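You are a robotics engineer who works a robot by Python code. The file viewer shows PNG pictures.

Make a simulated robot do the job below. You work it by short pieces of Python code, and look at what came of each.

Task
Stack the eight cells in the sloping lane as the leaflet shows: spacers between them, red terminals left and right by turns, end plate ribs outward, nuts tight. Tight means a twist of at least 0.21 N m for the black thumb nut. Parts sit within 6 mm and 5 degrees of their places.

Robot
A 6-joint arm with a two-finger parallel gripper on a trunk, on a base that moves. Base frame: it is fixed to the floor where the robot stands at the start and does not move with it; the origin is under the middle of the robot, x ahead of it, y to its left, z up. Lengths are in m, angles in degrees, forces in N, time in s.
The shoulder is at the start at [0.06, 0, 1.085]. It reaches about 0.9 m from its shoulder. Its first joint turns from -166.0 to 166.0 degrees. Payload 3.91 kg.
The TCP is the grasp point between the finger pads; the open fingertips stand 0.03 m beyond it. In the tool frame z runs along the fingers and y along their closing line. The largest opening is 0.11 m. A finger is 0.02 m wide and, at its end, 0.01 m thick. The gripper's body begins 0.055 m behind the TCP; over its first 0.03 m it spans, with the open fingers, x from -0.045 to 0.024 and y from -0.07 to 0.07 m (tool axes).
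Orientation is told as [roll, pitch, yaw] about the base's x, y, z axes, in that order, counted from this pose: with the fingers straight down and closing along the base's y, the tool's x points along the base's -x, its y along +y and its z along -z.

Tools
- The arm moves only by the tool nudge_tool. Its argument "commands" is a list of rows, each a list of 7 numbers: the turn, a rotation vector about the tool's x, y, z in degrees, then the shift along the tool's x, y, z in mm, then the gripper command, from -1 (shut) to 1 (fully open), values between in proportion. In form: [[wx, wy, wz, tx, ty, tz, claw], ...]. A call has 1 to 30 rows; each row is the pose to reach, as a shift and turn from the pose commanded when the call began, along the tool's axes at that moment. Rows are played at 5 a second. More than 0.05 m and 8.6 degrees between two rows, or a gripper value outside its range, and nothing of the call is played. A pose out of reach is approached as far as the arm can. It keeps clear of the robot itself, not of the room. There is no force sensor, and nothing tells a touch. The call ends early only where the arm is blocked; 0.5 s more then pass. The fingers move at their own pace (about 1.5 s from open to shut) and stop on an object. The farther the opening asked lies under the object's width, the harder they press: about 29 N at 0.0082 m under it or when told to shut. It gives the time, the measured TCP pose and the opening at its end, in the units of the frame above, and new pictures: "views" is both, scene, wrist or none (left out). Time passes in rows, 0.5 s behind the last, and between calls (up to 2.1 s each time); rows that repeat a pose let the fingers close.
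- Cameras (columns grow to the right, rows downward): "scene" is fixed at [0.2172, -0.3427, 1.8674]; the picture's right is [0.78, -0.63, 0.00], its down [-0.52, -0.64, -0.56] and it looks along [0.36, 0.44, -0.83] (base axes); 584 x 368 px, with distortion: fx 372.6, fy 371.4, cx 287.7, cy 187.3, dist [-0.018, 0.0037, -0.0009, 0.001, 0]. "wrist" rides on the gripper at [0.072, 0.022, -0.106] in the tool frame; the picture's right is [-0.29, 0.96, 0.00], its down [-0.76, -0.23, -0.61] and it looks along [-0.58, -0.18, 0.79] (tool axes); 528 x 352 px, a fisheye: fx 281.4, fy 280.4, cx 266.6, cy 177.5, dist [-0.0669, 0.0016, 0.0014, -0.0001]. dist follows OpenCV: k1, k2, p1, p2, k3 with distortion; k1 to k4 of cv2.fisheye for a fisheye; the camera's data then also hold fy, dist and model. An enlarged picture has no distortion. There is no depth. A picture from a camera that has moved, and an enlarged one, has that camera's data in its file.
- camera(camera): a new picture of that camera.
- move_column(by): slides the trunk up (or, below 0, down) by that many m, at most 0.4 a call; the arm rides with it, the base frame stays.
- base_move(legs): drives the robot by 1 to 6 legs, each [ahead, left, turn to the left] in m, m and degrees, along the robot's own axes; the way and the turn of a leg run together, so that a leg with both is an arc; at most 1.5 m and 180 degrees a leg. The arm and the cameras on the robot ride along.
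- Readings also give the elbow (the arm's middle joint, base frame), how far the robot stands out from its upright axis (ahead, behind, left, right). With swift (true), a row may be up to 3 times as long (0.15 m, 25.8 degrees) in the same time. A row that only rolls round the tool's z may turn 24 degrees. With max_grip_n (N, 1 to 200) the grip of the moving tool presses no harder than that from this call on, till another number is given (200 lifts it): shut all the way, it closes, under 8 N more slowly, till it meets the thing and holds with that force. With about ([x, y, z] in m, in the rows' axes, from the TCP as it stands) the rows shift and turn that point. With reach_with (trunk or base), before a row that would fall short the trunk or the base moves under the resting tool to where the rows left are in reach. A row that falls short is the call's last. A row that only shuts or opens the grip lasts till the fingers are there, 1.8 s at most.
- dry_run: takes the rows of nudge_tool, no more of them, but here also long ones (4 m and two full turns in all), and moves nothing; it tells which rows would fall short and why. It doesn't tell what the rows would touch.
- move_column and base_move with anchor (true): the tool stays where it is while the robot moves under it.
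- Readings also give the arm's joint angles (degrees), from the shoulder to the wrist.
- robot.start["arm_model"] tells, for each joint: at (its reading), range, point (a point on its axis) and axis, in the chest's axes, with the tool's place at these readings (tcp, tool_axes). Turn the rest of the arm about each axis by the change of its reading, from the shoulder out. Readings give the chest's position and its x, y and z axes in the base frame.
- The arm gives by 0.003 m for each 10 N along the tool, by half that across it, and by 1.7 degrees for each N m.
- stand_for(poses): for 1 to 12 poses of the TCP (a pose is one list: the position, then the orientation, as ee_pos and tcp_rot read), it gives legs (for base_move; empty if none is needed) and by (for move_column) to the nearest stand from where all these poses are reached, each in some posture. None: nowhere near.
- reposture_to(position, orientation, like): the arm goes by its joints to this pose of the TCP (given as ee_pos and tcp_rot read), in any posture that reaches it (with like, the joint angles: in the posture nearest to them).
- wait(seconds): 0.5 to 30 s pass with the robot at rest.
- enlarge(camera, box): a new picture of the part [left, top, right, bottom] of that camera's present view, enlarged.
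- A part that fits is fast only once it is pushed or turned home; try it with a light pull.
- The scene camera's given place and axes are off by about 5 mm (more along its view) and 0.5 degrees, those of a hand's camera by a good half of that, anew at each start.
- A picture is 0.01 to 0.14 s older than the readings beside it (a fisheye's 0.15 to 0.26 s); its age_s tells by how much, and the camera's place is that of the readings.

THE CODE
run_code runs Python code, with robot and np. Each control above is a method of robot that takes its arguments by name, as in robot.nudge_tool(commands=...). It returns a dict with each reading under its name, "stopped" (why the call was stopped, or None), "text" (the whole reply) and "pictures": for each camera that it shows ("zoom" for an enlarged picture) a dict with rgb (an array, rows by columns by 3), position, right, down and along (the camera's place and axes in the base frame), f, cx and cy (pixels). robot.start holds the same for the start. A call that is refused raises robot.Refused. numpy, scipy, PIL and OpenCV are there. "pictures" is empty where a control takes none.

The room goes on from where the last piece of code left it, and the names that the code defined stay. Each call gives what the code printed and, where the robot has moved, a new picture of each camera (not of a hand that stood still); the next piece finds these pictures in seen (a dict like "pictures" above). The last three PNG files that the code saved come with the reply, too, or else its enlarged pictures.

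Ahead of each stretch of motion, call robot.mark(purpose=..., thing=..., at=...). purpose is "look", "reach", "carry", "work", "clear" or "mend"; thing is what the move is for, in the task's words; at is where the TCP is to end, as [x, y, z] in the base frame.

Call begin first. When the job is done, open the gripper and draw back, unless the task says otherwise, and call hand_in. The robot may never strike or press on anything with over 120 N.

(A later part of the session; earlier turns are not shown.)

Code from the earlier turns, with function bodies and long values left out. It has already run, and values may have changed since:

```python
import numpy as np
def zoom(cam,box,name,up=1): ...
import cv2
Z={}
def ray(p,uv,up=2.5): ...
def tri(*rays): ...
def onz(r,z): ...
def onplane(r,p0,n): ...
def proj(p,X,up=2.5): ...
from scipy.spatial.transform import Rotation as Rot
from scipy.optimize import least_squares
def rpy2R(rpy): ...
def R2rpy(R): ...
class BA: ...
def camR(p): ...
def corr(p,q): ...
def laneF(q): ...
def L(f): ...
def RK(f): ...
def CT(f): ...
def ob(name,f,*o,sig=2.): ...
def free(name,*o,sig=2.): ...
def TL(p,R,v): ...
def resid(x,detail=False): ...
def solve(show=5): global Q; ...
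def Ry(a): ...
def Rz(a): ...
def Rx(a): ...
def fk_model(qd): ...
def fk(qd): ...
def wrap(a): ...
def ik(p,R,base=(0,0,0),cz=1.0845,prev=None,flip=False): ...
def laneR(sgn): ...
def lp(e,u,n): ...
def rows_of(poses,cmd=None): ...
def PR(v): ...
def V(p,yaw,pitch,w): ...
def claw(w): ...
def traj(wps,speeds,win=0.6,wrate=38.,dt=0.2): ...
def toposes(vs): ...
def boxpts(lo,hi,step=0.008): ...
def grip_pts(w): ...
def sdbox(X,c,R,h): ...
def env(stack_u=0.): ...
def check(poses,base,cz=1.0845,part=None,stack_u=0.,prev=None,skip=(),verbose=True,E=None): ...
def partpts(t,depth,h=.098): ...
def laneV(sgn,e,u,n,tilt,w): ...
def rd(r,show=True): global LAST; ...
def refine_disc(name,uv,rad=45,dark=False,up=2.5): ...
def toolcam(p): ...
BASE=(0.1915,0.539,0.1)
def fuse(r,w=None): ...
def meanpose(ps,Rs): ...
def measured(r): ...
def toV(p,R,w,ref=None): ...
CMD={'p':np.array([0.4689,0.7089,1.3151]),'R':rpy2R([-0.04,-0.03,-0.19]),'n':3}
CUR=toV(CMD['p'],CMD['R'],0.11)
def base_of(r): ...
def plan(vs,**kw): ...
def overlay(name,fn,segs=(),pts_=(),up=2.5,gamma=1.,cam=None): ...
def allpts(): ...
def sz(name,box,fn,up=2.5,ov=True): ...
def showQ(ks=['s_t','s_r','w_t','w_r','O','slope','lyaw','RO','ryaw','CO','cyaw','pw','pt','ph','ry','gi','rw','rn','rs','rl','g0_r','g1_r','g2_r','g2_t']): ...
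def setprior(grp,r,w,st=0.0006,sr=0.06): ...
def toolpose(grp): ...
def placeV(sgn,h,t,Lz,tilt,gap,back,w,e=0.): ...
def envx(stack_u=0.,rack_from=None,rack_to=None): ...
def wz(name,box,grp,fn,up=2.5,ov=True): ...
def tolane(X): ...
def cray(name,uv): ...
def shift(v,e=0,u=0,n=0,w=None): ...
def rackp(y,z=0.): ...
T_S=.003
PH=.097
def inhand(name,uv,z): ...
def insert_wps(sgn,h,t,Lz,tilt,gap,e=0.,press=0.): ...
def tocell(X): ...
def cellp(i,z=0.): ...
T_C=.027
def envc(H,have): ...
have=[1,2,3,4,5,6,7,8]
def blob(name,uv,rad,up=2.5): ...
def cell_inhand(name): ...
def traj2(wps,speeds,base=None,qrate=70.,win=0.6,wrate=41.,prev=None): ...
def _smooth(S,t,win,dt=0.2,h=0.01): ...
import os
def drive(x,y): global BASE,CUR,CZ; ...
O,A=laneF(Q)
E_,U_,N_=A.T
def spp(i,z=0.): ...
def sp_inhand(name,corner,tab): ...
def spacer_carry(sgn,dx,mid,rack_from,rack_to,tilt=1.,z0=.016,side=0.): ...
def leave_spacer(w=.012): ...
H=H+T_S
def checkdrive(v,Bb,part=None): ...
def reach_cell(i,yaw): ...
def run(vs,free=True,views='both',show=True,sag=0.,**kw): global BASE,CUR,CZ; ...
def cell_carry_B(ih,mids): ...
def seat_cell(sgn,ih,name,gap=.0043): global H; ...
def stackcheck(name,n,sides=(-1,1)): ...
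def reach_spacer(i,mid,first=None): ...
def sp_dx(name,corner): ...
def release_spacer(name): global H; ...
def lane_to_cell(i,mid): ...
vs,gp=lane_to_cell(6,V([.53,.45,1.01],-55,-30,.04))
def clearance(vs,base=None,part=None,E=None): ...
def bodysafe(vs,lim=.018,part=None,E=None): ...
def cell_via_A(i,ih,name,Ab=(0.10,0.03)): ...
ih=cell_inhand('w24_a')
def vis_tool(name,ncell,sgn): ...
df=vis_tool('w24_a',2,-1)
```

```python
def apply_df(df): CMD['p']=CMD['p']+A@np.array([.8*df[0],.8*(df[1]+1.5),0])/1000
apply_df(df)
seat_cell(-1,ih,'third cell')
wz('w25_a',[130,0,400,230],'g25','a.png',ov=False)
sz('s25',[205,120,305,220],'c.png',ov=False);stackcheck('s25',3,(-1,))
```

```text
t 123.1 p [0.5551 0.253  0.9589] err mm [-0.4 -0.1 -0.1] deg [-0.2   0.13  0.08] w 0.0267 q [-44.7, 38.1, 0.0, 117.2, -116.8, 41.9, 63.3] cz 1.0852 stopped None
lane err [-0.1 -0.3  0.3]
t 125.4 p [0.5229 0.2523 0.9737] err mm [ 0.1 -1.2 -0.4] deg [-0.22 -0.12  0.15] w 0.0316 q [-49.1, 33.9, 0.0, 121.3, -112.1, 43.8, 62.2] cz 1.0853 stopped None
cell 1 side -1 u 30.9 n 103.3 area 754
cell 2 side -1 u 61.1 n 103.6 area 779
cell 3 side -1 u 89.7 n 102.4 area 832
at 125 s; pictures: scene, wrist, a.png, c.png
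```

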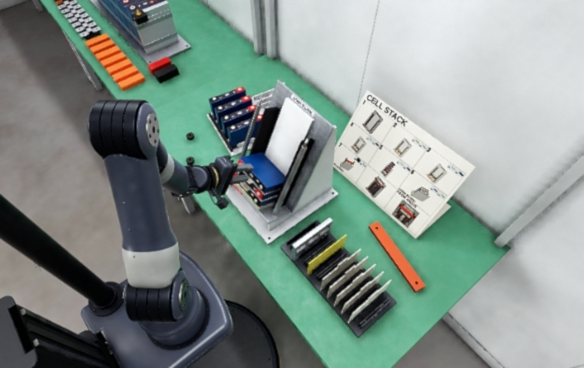

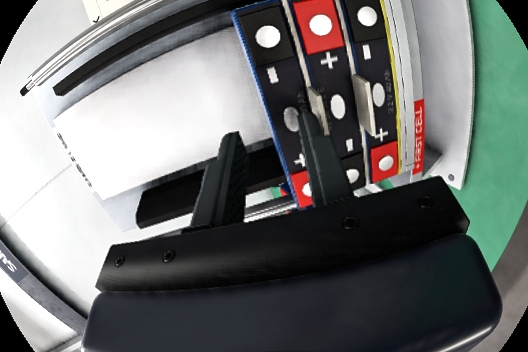

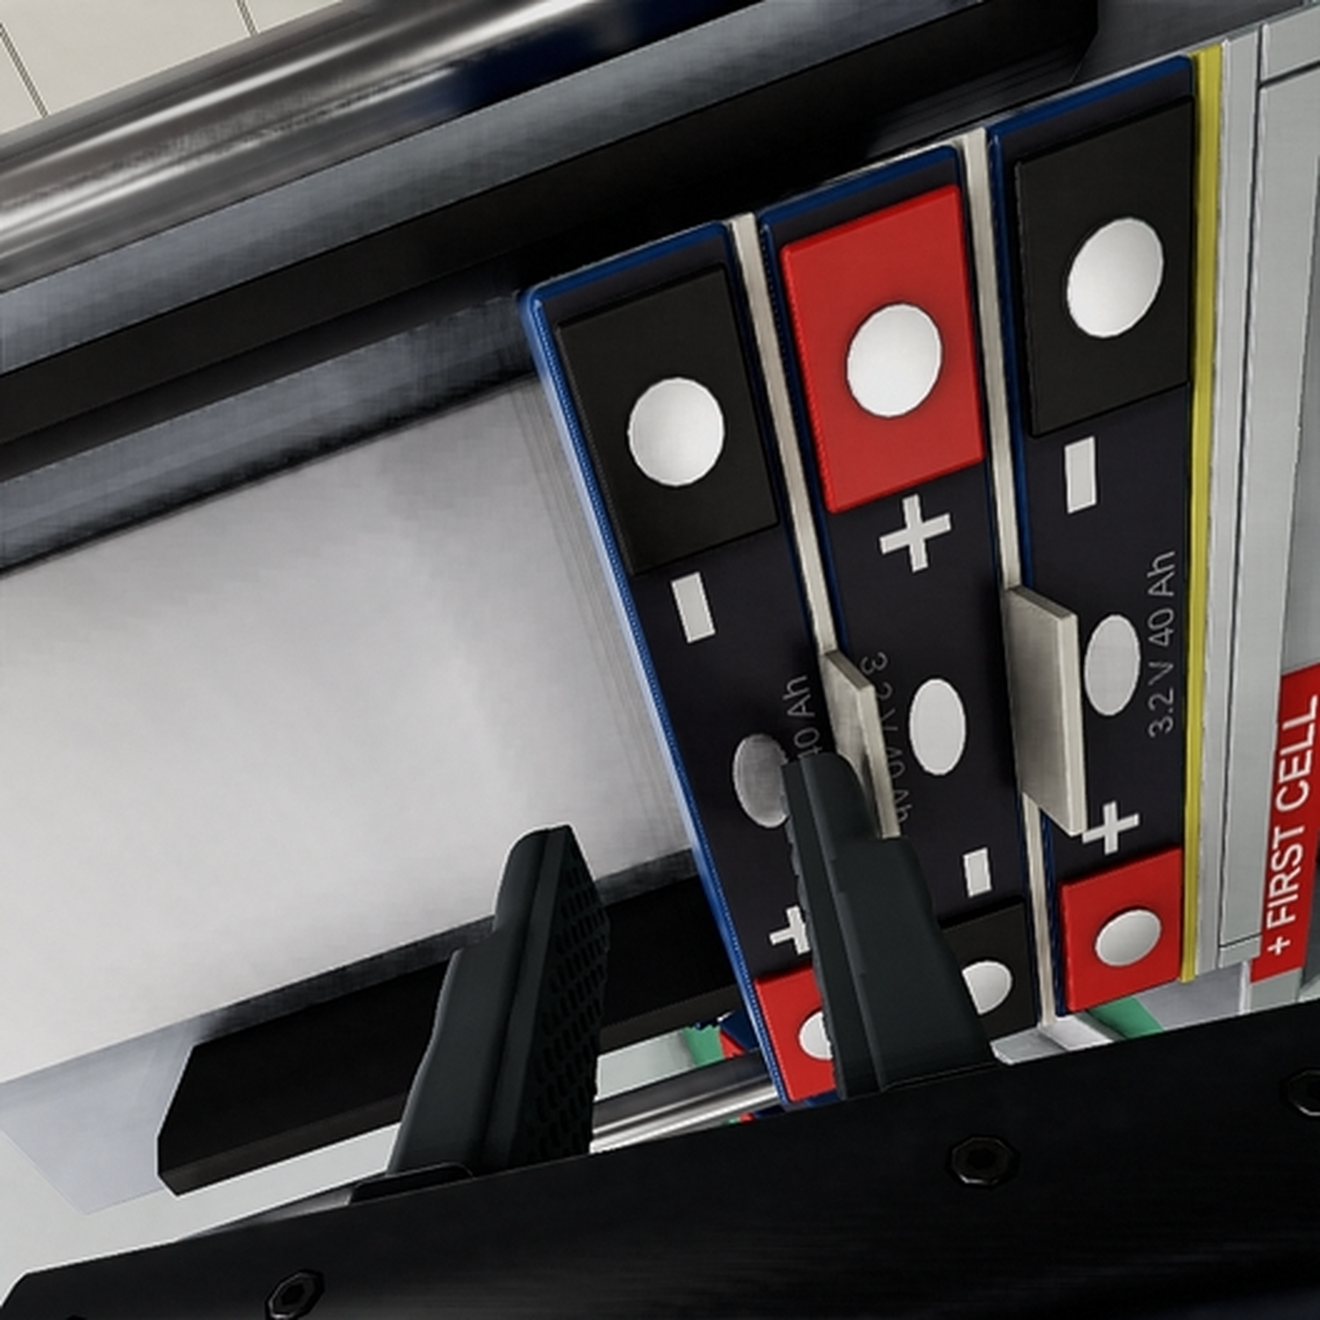

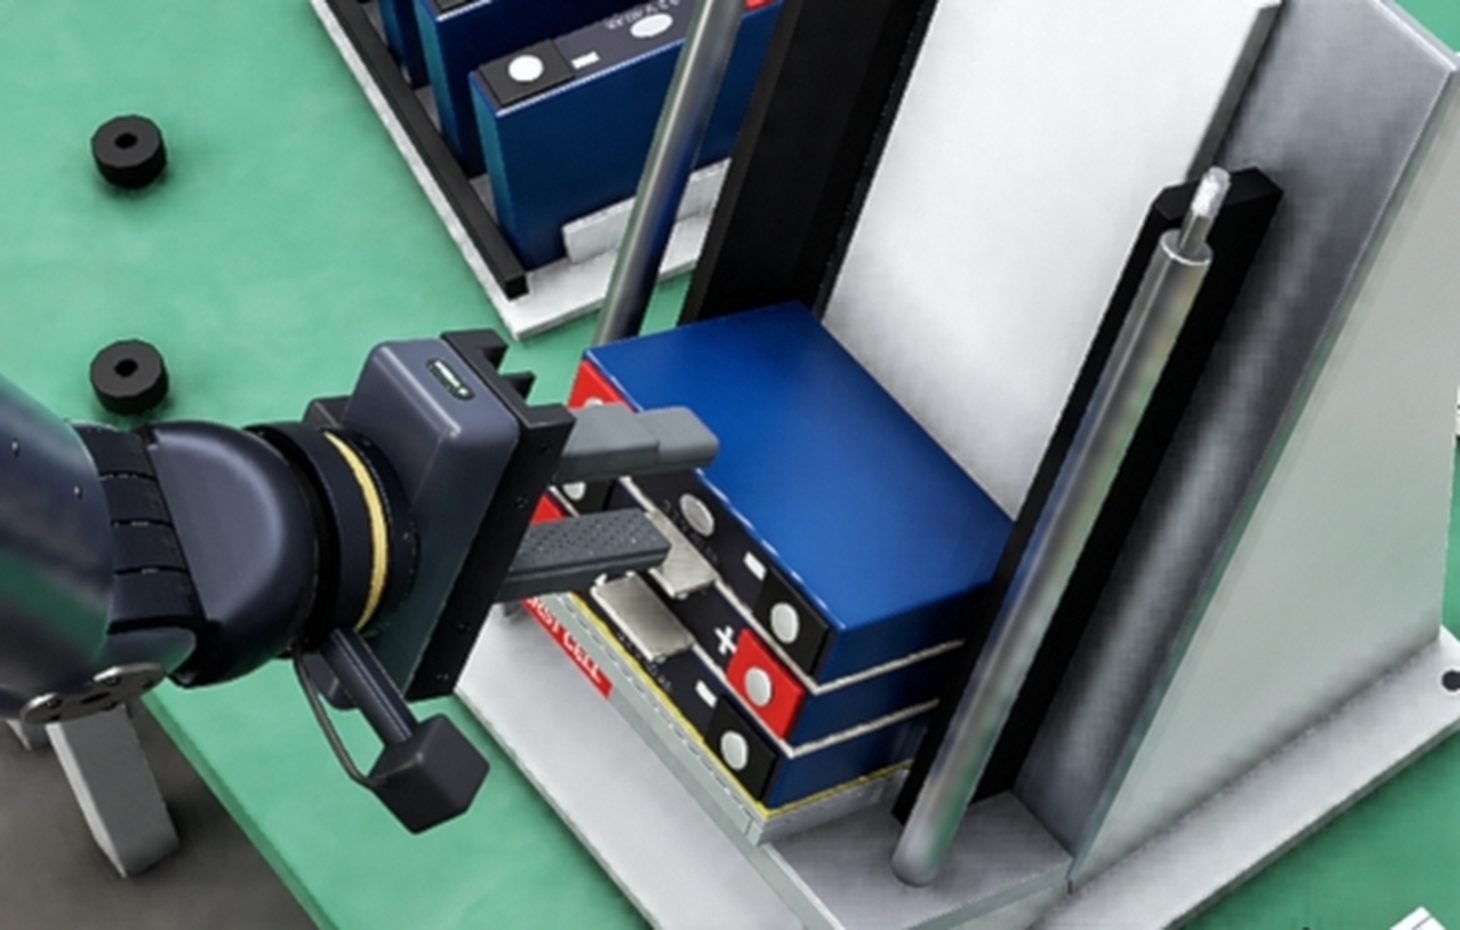

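```python
def discs3d(sn,wn,ks,s):
    cs=corr(Z[sn],Q);cw_=corr(Z[wn],Q)
    for k in ks:
        X=lp(s*.054,.030+.03*k,.102);d1,_=blob(sn,proj(cs,X)[0],32);d2,_=blob(wn,proj(cw_,X)[0],75)
        Y,e=tri(ray(cs,d1),ray(cw_,d2));print('cell',k+1,tolane(Y).round(1),e,'wrist only',tolane(onplane(ray(cw_,d2),X,N_)).round(1))
discs3d('s25','w25_a',[0,1,2],-1)
def auto_dx(name,z=.034):
    c=corr(toolcam(Z[name]),Q);im=cv2.resize(Z[name]['rgb'],None,fx=2.5,fy=2.5,interpolation=cv2.INTER_CUBIC).astype(float).mean(2)
    xs=np.arange(.062,.080,.0001);uv=proj(c,np.stack([xs,0*xs,0*xs+z],1))
    from scipy.ndimage import map_coordinates
    v=map_coordinates(im,[uv[:,1],uv[:,0]],order=1);th=(v[:30].mean()+v[-8:].mean())/2
    i=np.argmax(v<th);print('edge ends at',round(xs[i]*1000,1),'levels',v[:30].mean().round(),v[-8:].mean().round());return xs[i]-.0738
print(auto_dx('w15_a'),auto_dx('w21_a'),auto_dx('w7_a',.015))
vs,gp=reach_spacer(6,V([.50,.05,1.03],55,28,.016));bodysafe(vs)
robot.mark(purpose='reach',thing='third spacer',at=[float(v) for v in gp])
r=run(vs,free=False)
wz('w26_a',[170,0,340,230],'g26','a.png',ov=False);dx=auto_dx('w26_a');os.remove('a.png')
```

```text
cell 1 [-54.6  31.3 103.9] [np.float64(0.3), np.float64(0.3)] wrist only [-54.6  30.  102. ]
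cell 2 [-54.3  61.  103.7] [np.float64(0.3), np.float64(0.3)] wrist only [-54.3  60.2 102. ]
cell 3 [-55.2  90.8 103.6] [np.float64(0.2), np.float64(0.2)] wrist only [-55.1  90.5 102. ]
edge ends at 72.9 levels 255.0 132.0
edge ends at 74.6 levels 251.0 105.0
edge ends at 75.0 levels 211.0 92.0
-0.0008999999999996927 0.000800000000000356 0.0012000000000003674
rows 21 qmin [ -50.   10.    0.   76. -112.   35.  -33.] qmax [ 32.  52.   0. 124.   0.  57.  62.] dqmax [ 8.  5.  0.  7. 13.  4. 14.]
  near: {'fingers/stack': (np.float64(15.1), 0), 'fingers/tabs': (np.float64(0.1), 0), 'fingers/rack': (np.float64(4.2), 20)}
  dry: every row is in reach
t 130.3 p [ 0.594  -0.2392  0.9014] err mm [ 0.6 -1.5  2.5] deg [-0.26 -0.13  0.11] w 0.0019 q [32.0, 51.1, 0.0, 76.9, -0.2, 51.7, -31.1] cz 1.0862 stopped None
edge ends at 75.2 levels 255.0 103.0
at 130 s; pictures: scene, wrist, 196_zoom.png
```

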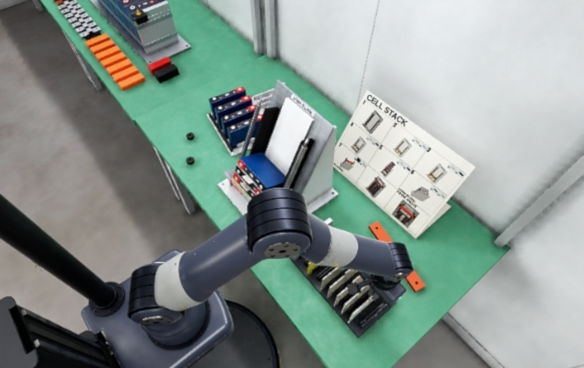

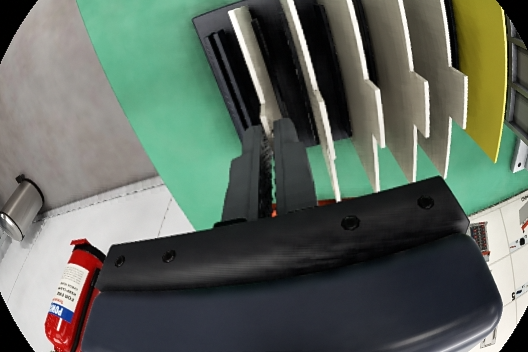

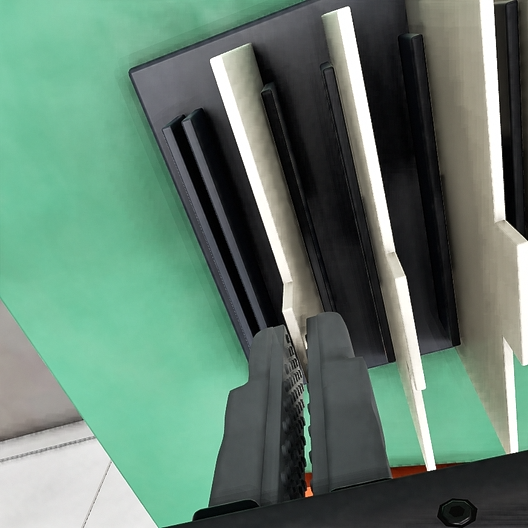

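```python
ps,Rs,pj,Rj=fuse(LAST,LAST['pictures']['wrist']);print(ps,pj,LAST['pictures']['wrist']['age_s'],CMD['p'])
r=robot.camera(camera='wrist');print(r['text'])
wz('w26_b',[200,0,330,230],'g26','a.png',ov=False)
```

```text
[array([ 0.5942, -0.2386,  0.9003]), array([ 0.5949, -0.2396,  0.9014])] [ 0.5929 -0.2396  0.9024] 0.231 [ 0.5934 -0.2378  0.8989]
taken
at 130 s; pictures: a.png
```

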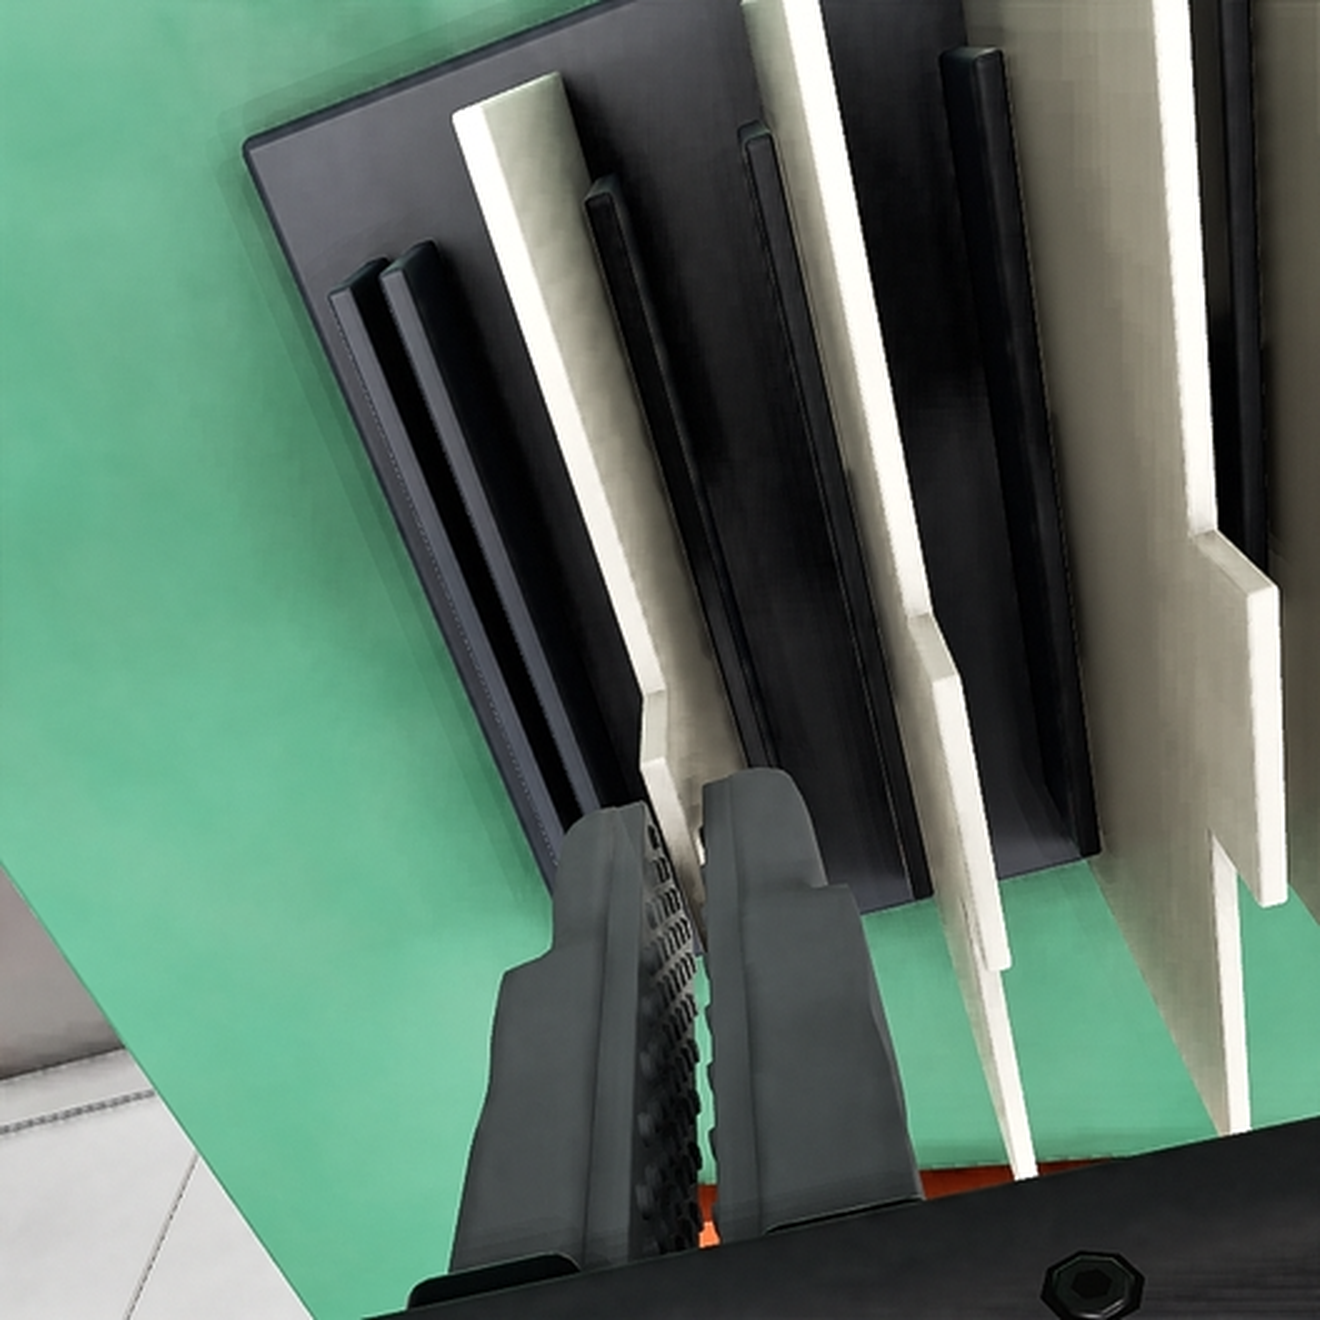

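```python
a1=sp_inhand('w26_b',(468,113),(652,762));a2=sp_inhand('w21_a',(530,155),(714,793))
z0=.016+np.clip(0.5*(a1[1]-.018)+0.5*.0012,-.001,.002);print(z0,dx)
def spacer_carry(sgn,dx,mid,i,tilt=1.,z0=.016,side=0.):
    p=CUR[:3].copy();yaw=CUR[3]
    iw,isp=insert_wps(sgn,H,T_S,z0+.115,tilt,.002,e=-sgn*dx,press=-.0003)
    vs=traj2([CUR,V(p+[0,0,.04],yaw,0,0),V(p+[-.03,side,.13],yaw,0,0),mid]+iw,[.13,.22,.23,.23]+isp)
    E=envc(H,have);Rr=Rz(Q['ryaw']);del E['rack']
    for j in sp_have:
        if j!=i:
            E['s%d'%j]=(spp(j,-.0665),Rr,np.array([.074,.0015,.0485]));E['t%d'%j]=(spp(j,-.009),Rr,np.array([.018,.0015,.009]))
    E['y2']=(rackp(-.11,-.0485),Rr,np.array([.074,.0015,.0485]));E['ep2']=(rackp(-.042,-.0485),Rr,np.array([.074,.007,.0485]))
    part=partpts(T_S,.03-z0-.018,PH)
    qs=plan(vs,part=part,E=E);assert qs is not None;bodysafe(vs,part=part,E=E);sp_have.remove(i);return vs
sp_have=[2,3,4,5,6]
vs=spacer_carry(-1,dx-.0003,V([.49,.03,1.08],50,22,0),6,z0=z0)
robot.mark(purpose='carry',thing='third spacer',at=[float(v) for v in vs[-1][:3]])
r=run(vs,free=False)
wz('w27_a',[130,0,400,230],'g27','a.png',ov=False)
sz('s27',[205,115,305,215],'b.png',ov=False)
```

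```text
in hand: dx 1.0 tab z 18.9 dy 0.5 [-0.3  0.1  0.4 -0.1]
in hand: dx 0.6 tab z 15.1 dy -0.0 [ 0.3 -0.1 -0.4  0.1]
0.017025001061550908 0.0014000000000003732
rows 27 qmin [ -59.    3.    0.   77. -120.   43.  -35.] qmax [ 33.  51.   0. 127.  -0.  64.  72.] dqmax [ 9.  5.  0.  7. 12.  4. 13.]
  near: {'fingers/s5': (np.float64(19.3), 0), 'fingers/t5': (np.float64(18.5), 0), 'part/table': (np.float64(7.6), 0), 'part/s5': (np.float64(27.0), 0), 'part/t5': (np.float64(18.9), 5), 'part/t4': (np.float64(27.6), 6), 'part/rod-1': (np.float64(17.1), 14), 'part/stack': (np.float64(2.0), 26), 'part/rod1': (np.float64(21.8), 20), 'part/rail1': (np.float64(0.9), 22), 'part/rail-1': (np.float64(3.1), 24), 'part/tabs': (np.float64(2.0), 26), 'fingers/tabs': (np.float64(-4.7), 26), 'fingers/stack': (np.float64(1.5), 26), 'part/floor': (np.float64(0.3), 26), 'part/back': (np.float64(10.3), 26), 'part/gusset': (np.float64(17.9), 26)}
  dry: every row is in reach
t 135.9 p [0.5298 0.2544 0.9697] err mm [-1.2  0.5  1. ] deg [0.04 0.08 0.15] w 0.0018 q [-50.2, 39.5, 0.0, 121.6, -119.7, 53.9, 71.9] cz 1.0849 stopped None
at 136 s; pictures: scene, wrist, a.png, b.png
```

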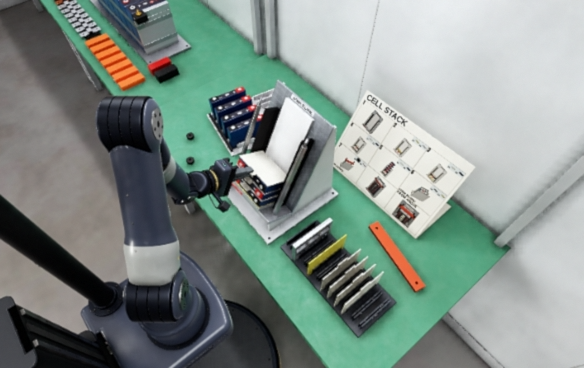

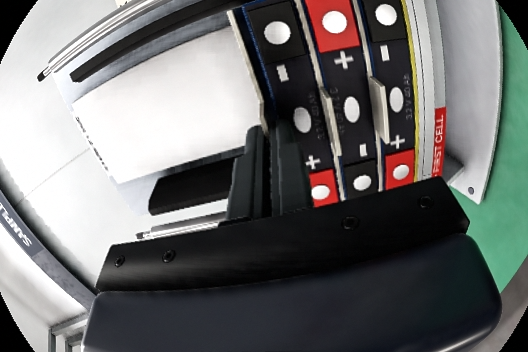

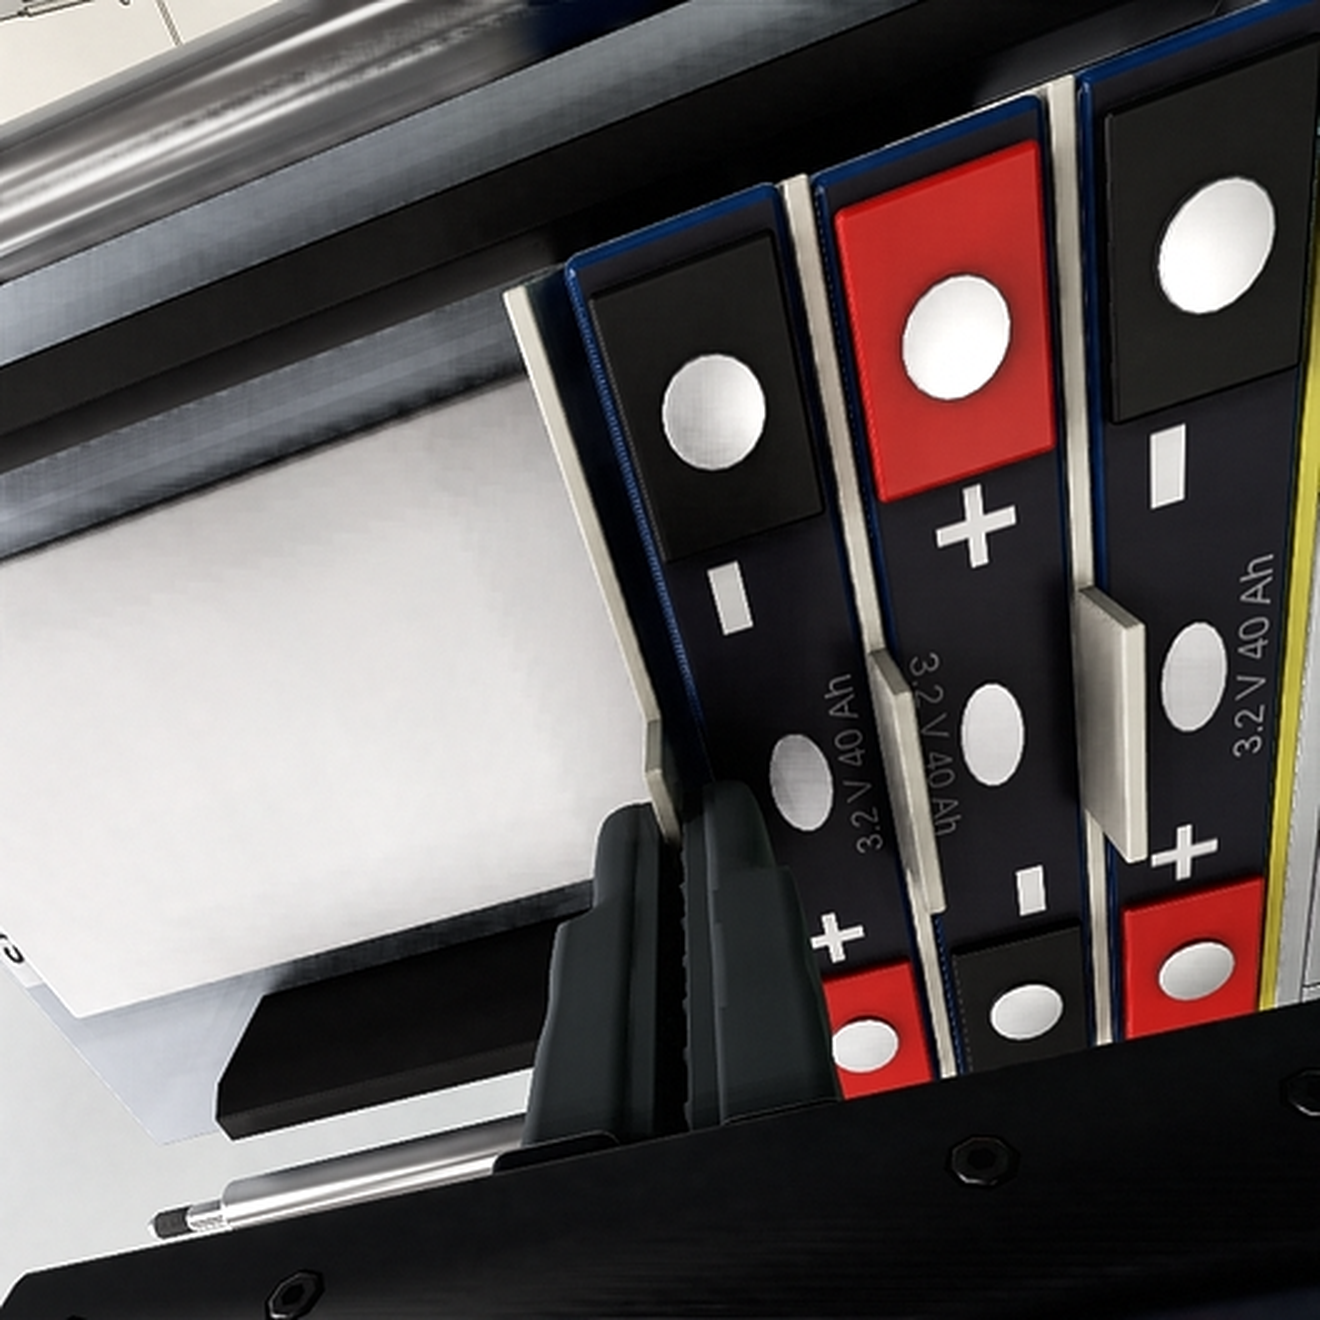

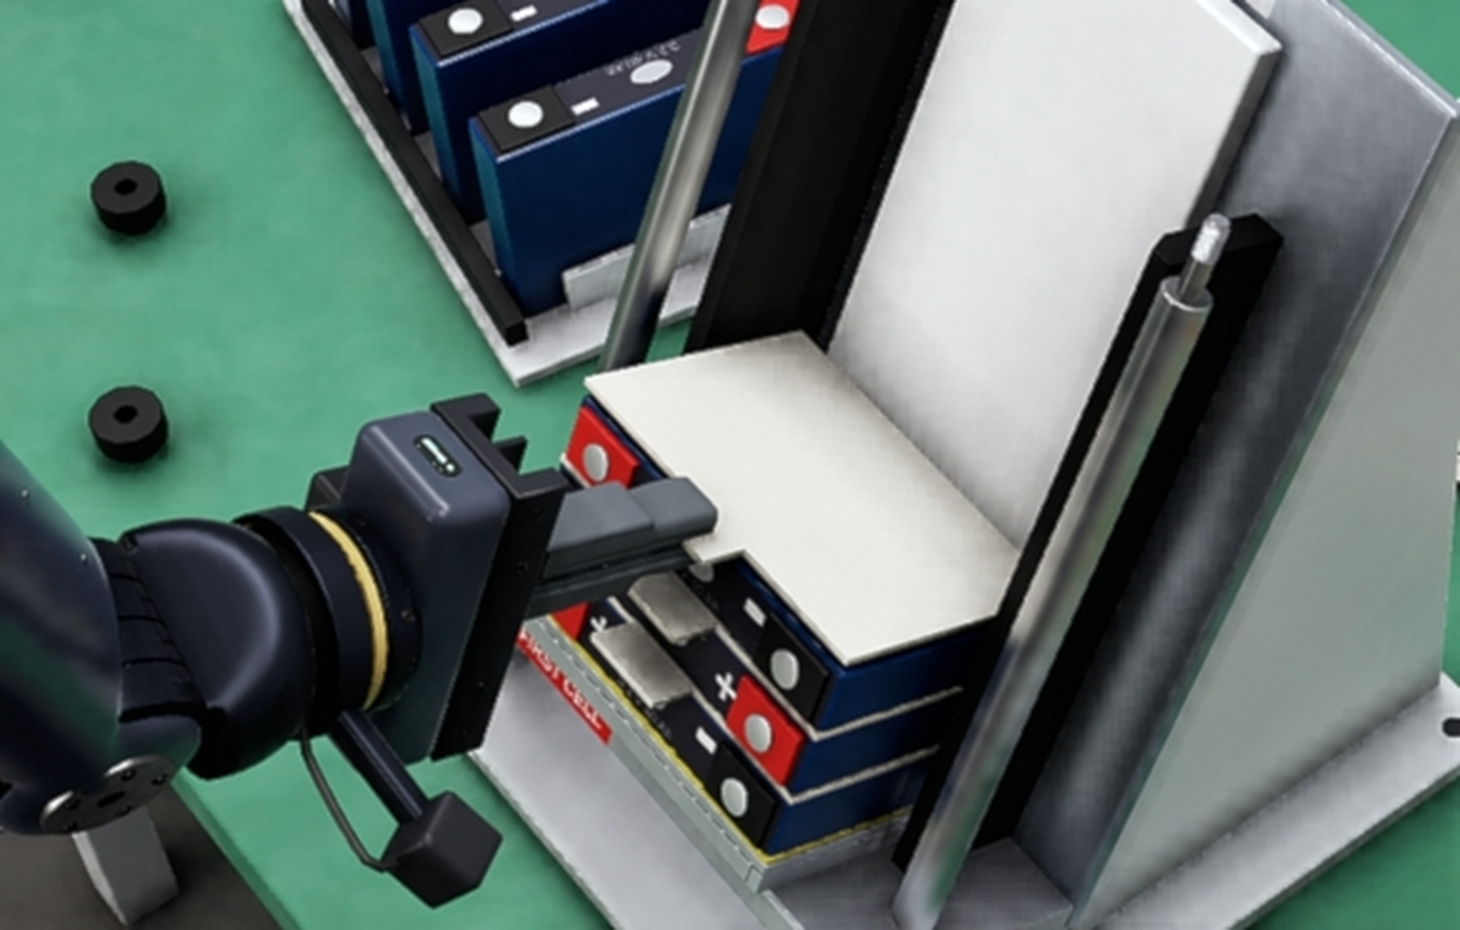

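```python
def leave_and_drive(name,Bb,i,cname,down=.003):
    global H
    o=shift(CUR,u=-down,w=.013);o2=shift(o,n=.03);cy=Q['cyaw']
    TT=np.array([.47,.11,1.0+.7*(H-.045)])
    vs=[o]+traj2([o,o2,shift(o2,n=.015,u=.02,w=.02),V(TT,cy,0,.04)],[.07,.15,.2])
    H+=T_S
    assert plan(vs,E=envc(H,have)) is not None;bodysafe(vs);assert checkdrive(vs[-1],Bb)>.025
    robot.mark(purpose='clear',thing=name,at=[float(v) for v in vs[-1][:3]])
    run(vs)
    robot.mark(purpose='reach',thing=cname,at=[float(v) for v in cellp(i,.004)])
    r=drive(*Bb);assert not r['stopped']
leave_and_drive('third spacer',(0.19,0.46),5,'fourth cell')
vs=reach_cell(5,Q['cyaw']);print({k:round(1000*d) for k,d in clearance(vs).items() if d<.05})
sz('s28',[205,115,305,215],'b.png',ov=False)
```

```text
rows 22 qmin [ -56.   12.    0.  106. -120.   51.   24.] qmax [-14.  40.   0. 125.  -0.  61.  73.] dqmax [ 4.  4.  0.  3. 12.  2.  8.]
  near: {'fingers/stack': (np.float64(1.4), 0), 'fingers/tabs': (np.float64(-13.4), 0)}
  dry: every row is in reach
drive clearance (np.float64(0.059190026465863944), 'tabs', np.float64(0.46))
t 141.1 p [0.4708 0.1102 1.041 ] err mm [0.8 0.2 0.1] deg [-0.15  0.04  0.1 ] w 0.04 q [-13.9, 12.4, 0.0, 109.0, -0.1, 58.7, 24.1] cz 1.0848 stopped None
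t 143.8 base [0.1908 0.4638 0.    ] tcp [0.5619 0.541  1.0417] vs carried [0.5 1.4 0.7] rot [-0.01 -0.02  0.01] stopped None
rows 14 qmin [-14.  13.   0.  45.  -0.  58.  11.] qmax [ -1.  69.   0. 109.  -0.  70.  24.] dqmax [ 3.  7.  0. 10.  0.  3.  3.]
  near: {'fingers/c5': (np.float64(6.5), 10)}
  dry: every row is in reach
{('fingers', 'c5'): -13, ('body', 'back'): 47, ('body', 'gusset'): 47}
at 144 s; pictures: scene, wrist, b.png
```

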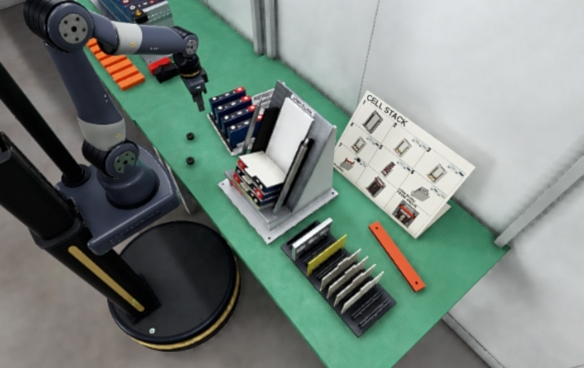

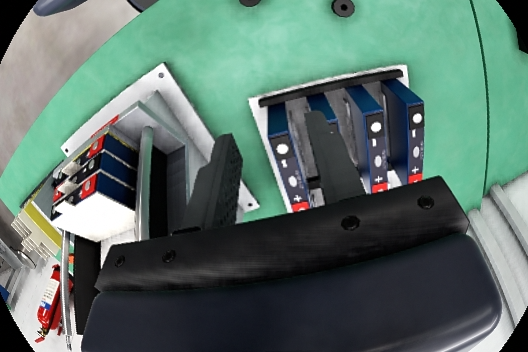

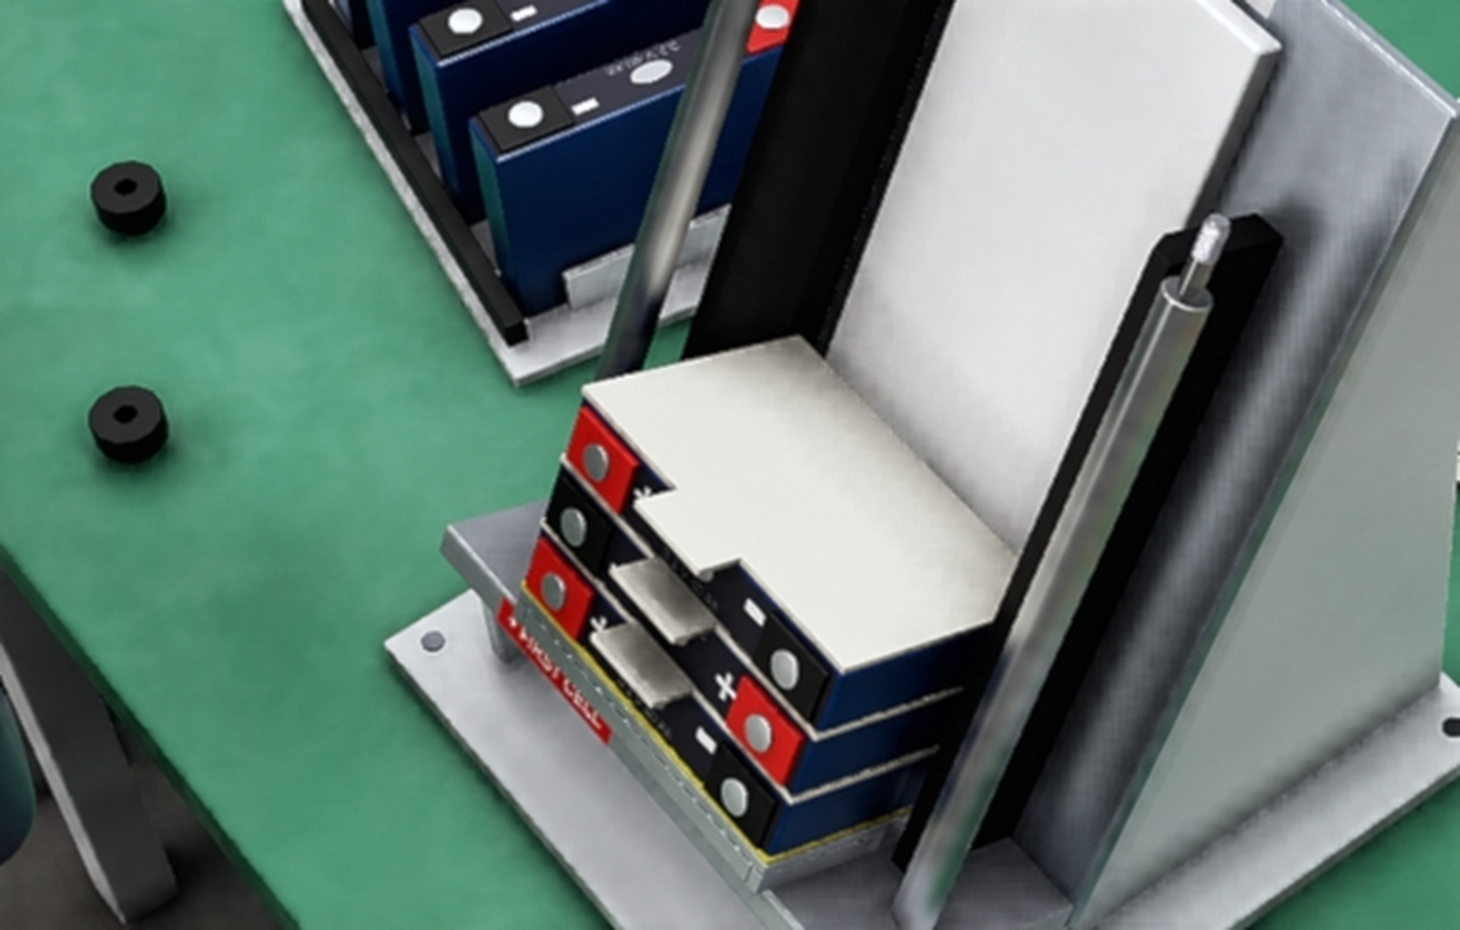

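```python
def grab_cell(vs,tag):
    r=run(vs,free=False);assert .026<r['width']<.0275
    wz('w'+tag,[130,0,400,230],'g'+tag,'t.png',ov=False);os.remove('t.png');return cell_inhand('w'+tag)
def cell_B(i,ih,mids,name):
    have.remove(i);part=partpts(T_C,.022,.097)
    p=CUR[:3].copy();yaw=CUR[3]
    iw,isp=insert_wps(1,H,T_C,ih[1]+.097,9,.0043,e=-ih[0])
    wps=[CUR,V(p+[0,0,.04],yaw,0,0),V(p+[-.003,0.002,.118],yaw,0,0)]+mids+iw[:2]
    vs=traj2(wps,[.11,.2]+[.23]*len(mids)+[.2,.12],win=0.7)
    assert plan(vs,part=part,E=envc(H,have)) is not None;bodysafe(vs,part=part)
    robot.mark(purpose='carry',thing=name,at=[float(v) for v in iw[-1][:3]])
    return vs
ih=grab_cell(vs,'29')
p=CUR[:3].copy()
vs=cell_B(5,ih,[V(p+[-.08,.04,.14],-16,0,0),V([.60,.51,1.05],-50,-10,0),V([.49,.38,1.06],-82,-38,0)],'fourth cell')
```

```text
t 148.3 p [0.874  0.4731 0.8721] err mm [-0.1  1.2 -0.8] deg [-0.11  0.26 -0.05] w 0.027 q [-0.8, 68.8, 0.0, 45.7, -0.1, 65.7, 11.0] cz 1.0845 stopped None
in hand: dx 0.4  top z 7.9  dy -0.1 res [-0.1  0.   0.2 -0.1] areas 12063 5682 [549.8 534.6] [690.7 925.5]
rows 25 qmin [ -4. -11.   0.  45.  -0.  39. -54.] qmax [ 67.  69.   0. 136.  95.  75.  47.] dqmax [11.  8.  0. 10. 10.  4. 14.]
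  near: {'part/table': (np.float64(8.0), 0), 'part/c1': (np.float64(17.0), 5), 'part/c2': (np.float64(27.9), 5), 'part/rod1': (np.float64(11.7), 15), 'part/stack': (np.float64(13.7), 16), 'part/tabs': (np.float64(16.3), 24), 'part/rod-1': (np.float64(22.5), 23), 'part/rail1': (np.float64(9.2), 24), 'part/rail-1': (np.float64(9.0), 24)}
  dry: every row is in reach
Traceback (most recent call last):
  File "code73", line 16, in <module>
    vs=cell_B(5,ih,[V(p+[-.08,.04,.14],-16,0,0),V([.60,.51,1.05],-50,-10,0),V([.49,.38,1.06],-82,-38,0)],'fourth cell')
  File "code73", line 11, in cell_B
    assert plan(vs,part=part,E=envc(H,have)) is not None;bodysafe(vs,part=part)
                                                         ~~~~~~~~^^^^^^^^^^^^^^
  File "code66", line 17, in bodysafe
    assert not bad,bad
           ^^^^^^^
AssertionError: {('part', 'rod1'): np.float64(11.7)}
at 148 s; pictures: scene, wrist, 213_zoom.png
```

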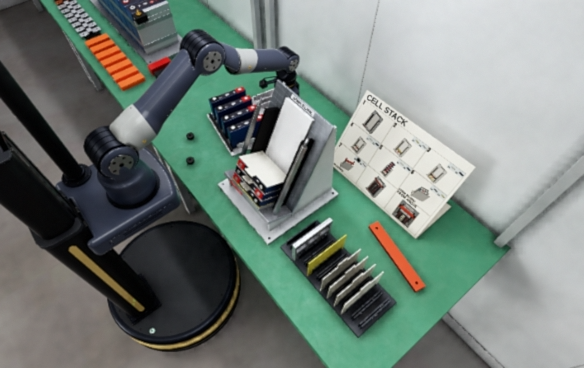

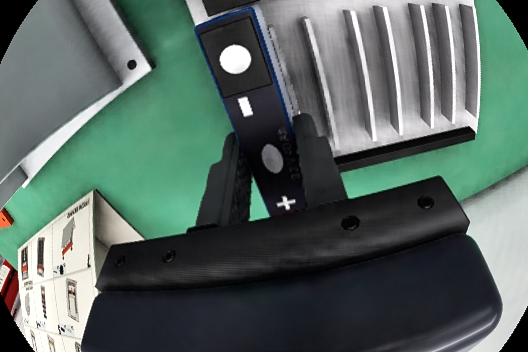

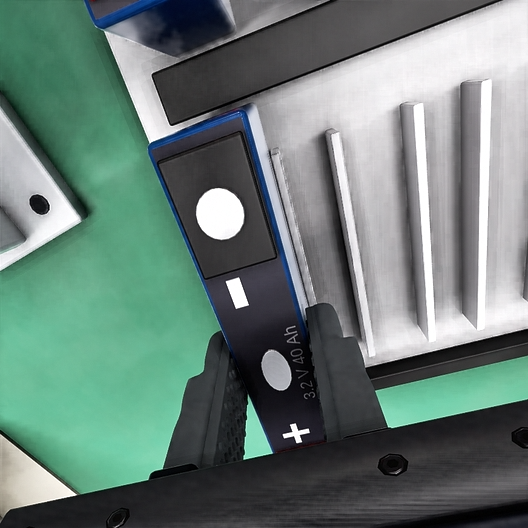

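```python
have.append(5)
vs=cell_B(5,ih,[V(p+[-.08,.04,.145],-16,0,0),V([.585,.515,1.065],-50,-10,0),V([.485,.385,1.085],-82,-38,0)],'fourth cell')
r=run(vs,sag=.001)
wz('w30_a',[130,0,400,230],'g30','a.png',ov=False);ih=cell_inhand('w30_a');df=vis_tool('w30_a',3,1)
sz('s30',[205,110,305,210],'c.png',ov=False);os.remove('a.png')
```

```text
rows 25 qmin [ -5. -17.   0.  46.  -0.  44. -54.] qmax [ 67.  69.   0. 135.  95.  74.  49.] dqmax [12.  8.  0. 10. 10.  4. 14.]
  near: {'part/table': (np.float64(8.1), 0), 'part/c1': (np.float64(15.8), 4), 'part/c2': (np.float64(29.7), 5), 'part/rod1': (np.float64(23.3), 22), 'part/rod-1': (np.float64(22.5), 23), 'part/rail1': (np.float64(9.2), 24), 'part/rail-1': (np.float64(9.0), 24), 'part/stack': (np.float64(16.3), 24), 'part/tabs': (np.float64(16.3), 24)}
  dry: would fall short: row 17, 18, 19, 20, 21, 22, 23, 24, 25 (row 17: the arm would meet the robot's body; short by 0.025 m and 6.0 degrees; another posture of the arm reaches the last pose; with reach_with the robot looks for a place from which the rows are in reach)
t 152.3 p [0.5052 0.4125 1.081 ] err mm [-22.2 160.1  63.4] deg [-3.39 24.74 15.24] w 0.027 q [27.9, -14.4, 0.0, 130.6, 31.0, 43.5, 28.3] cz 1.085 stopped None
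in hand: dx 0.5  top z 8.0  dy 0.0 res [-0.1  0.   0.1 -0. ] areas 12314 5603 [550.3 533.2] [691.1 924.6]
   2 0.054 [-30.7  -8.2] 11.73 False
   2 0 [ -5.5 -27.2] 16.72 False
   2 -0.054 [ 1.7 10.3] 9.74 False
   3 0.054 [-18.3   3.2] 11.12 False
   3 0 [-10.5   3.9] 8.07 False
true [159.4 200.3 204. ] cmd [ 79.5 176.9 180.1] diff [79.9 23.4 23.9] res [0. 0. 0.]
at 152 s; pictures: scene, wrist, c.png
```

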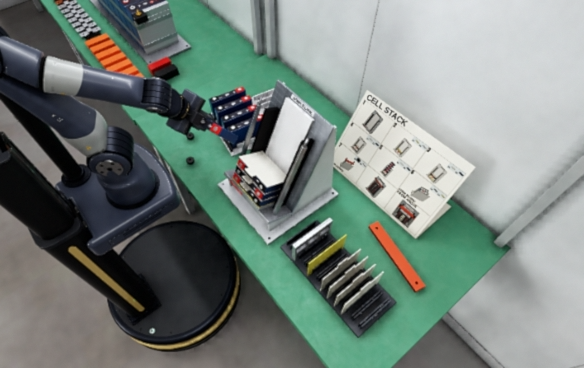

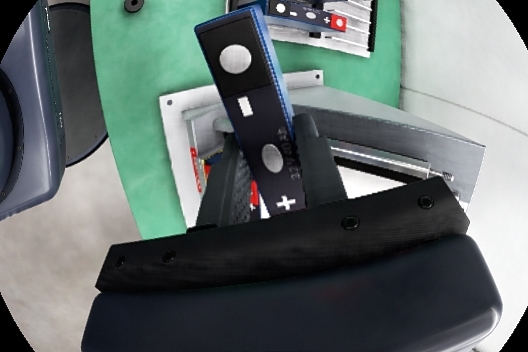

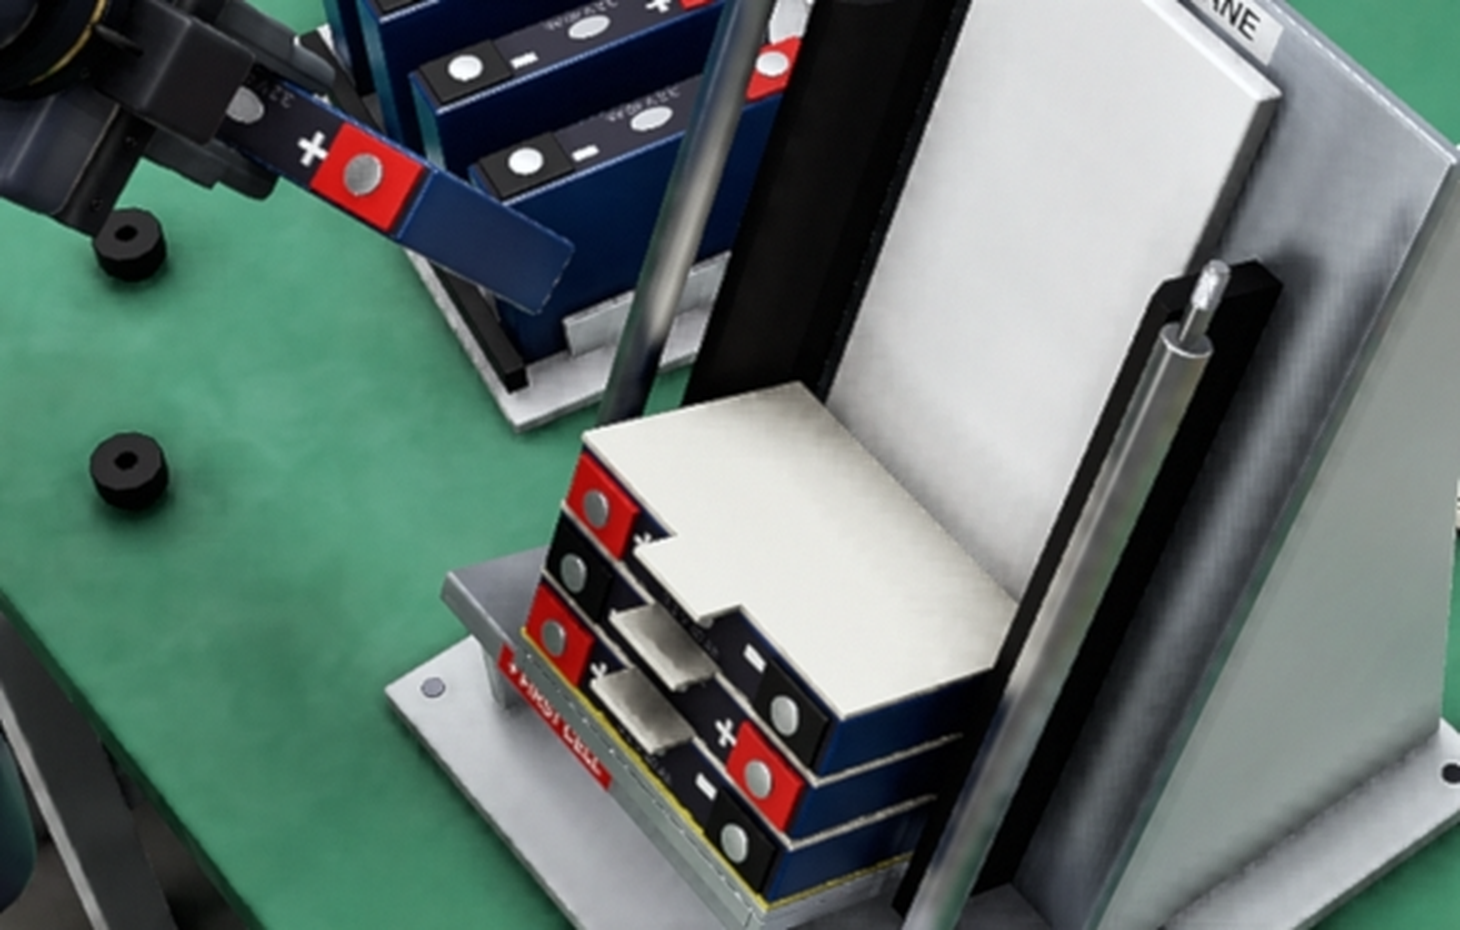

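```python
print(LAST['text'])
print(robot.dry_run(commands=[[0,0,0,0,0,0,-1]])['text'])
p,R=measured(LAST);print(p,R2rpy(R));v=toV(p,R,0);print(v,np.degrees(Rot.from_matrix(PR(v)[1].T@R).as_rotvec()))
for k in (14,15,16,17): print(k+1,vs[k])
```

```text
time_s: 152.3
ee_pos: [0.5052, 0.4131, 1.0806]
tcp_rot: [31.9, -0.4, -75.2]
width: 0.027
joint angles: [27.9, -14.4, 0.0, 130.6, 31.0, 43.5, 28.3]
elbow: [0.1442, 0.5215, 1.4275]
out of reach, approached as far as the arm can: row 17 (row 17: the arm would meet the robot's body; short by 0.025 m and 6.0 degrees)
joints allow a turn about the tool's z of: [140.0, -200.0]
trunk travel left (down, up): [-0.525, 0.065]
robot x, y, heading: [0.1923, 0.4633, -0.0]
stands out: [0.351, 0.296, 0.296, 0.296]
chest position: [0.1918, 0.4652, 1.085]
chest axes: [[1.0, 0.0, 0.0], [0.0, 1.0, -0.0004], [0.0, 0.0004, 1.0]]
every row is in reach
[0.5052 0.4125 1.081 ] [ 31.8563  -0.3525 -75.2175]
[  0.5052   0.4125   1.081  -75.2175 -31.8558   0.    ] [-0.0005 -0.2994 -0.186 ]
15 [  0.5282   0.4411   1.0764 -68.1864 -25.9131   0.    ]
16 [  0.5089   0.4159   1.0802 -74.3758 -31.3364   0.    ]
17 [  0.4933   0.3906   1.0826 -79.8481 -36.481    0.    ]
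18 [  0.4889   0.3642   1.0807 -83.2255 -40.8847   0.    ]
at 152 s; pictures: scene, wrist
```

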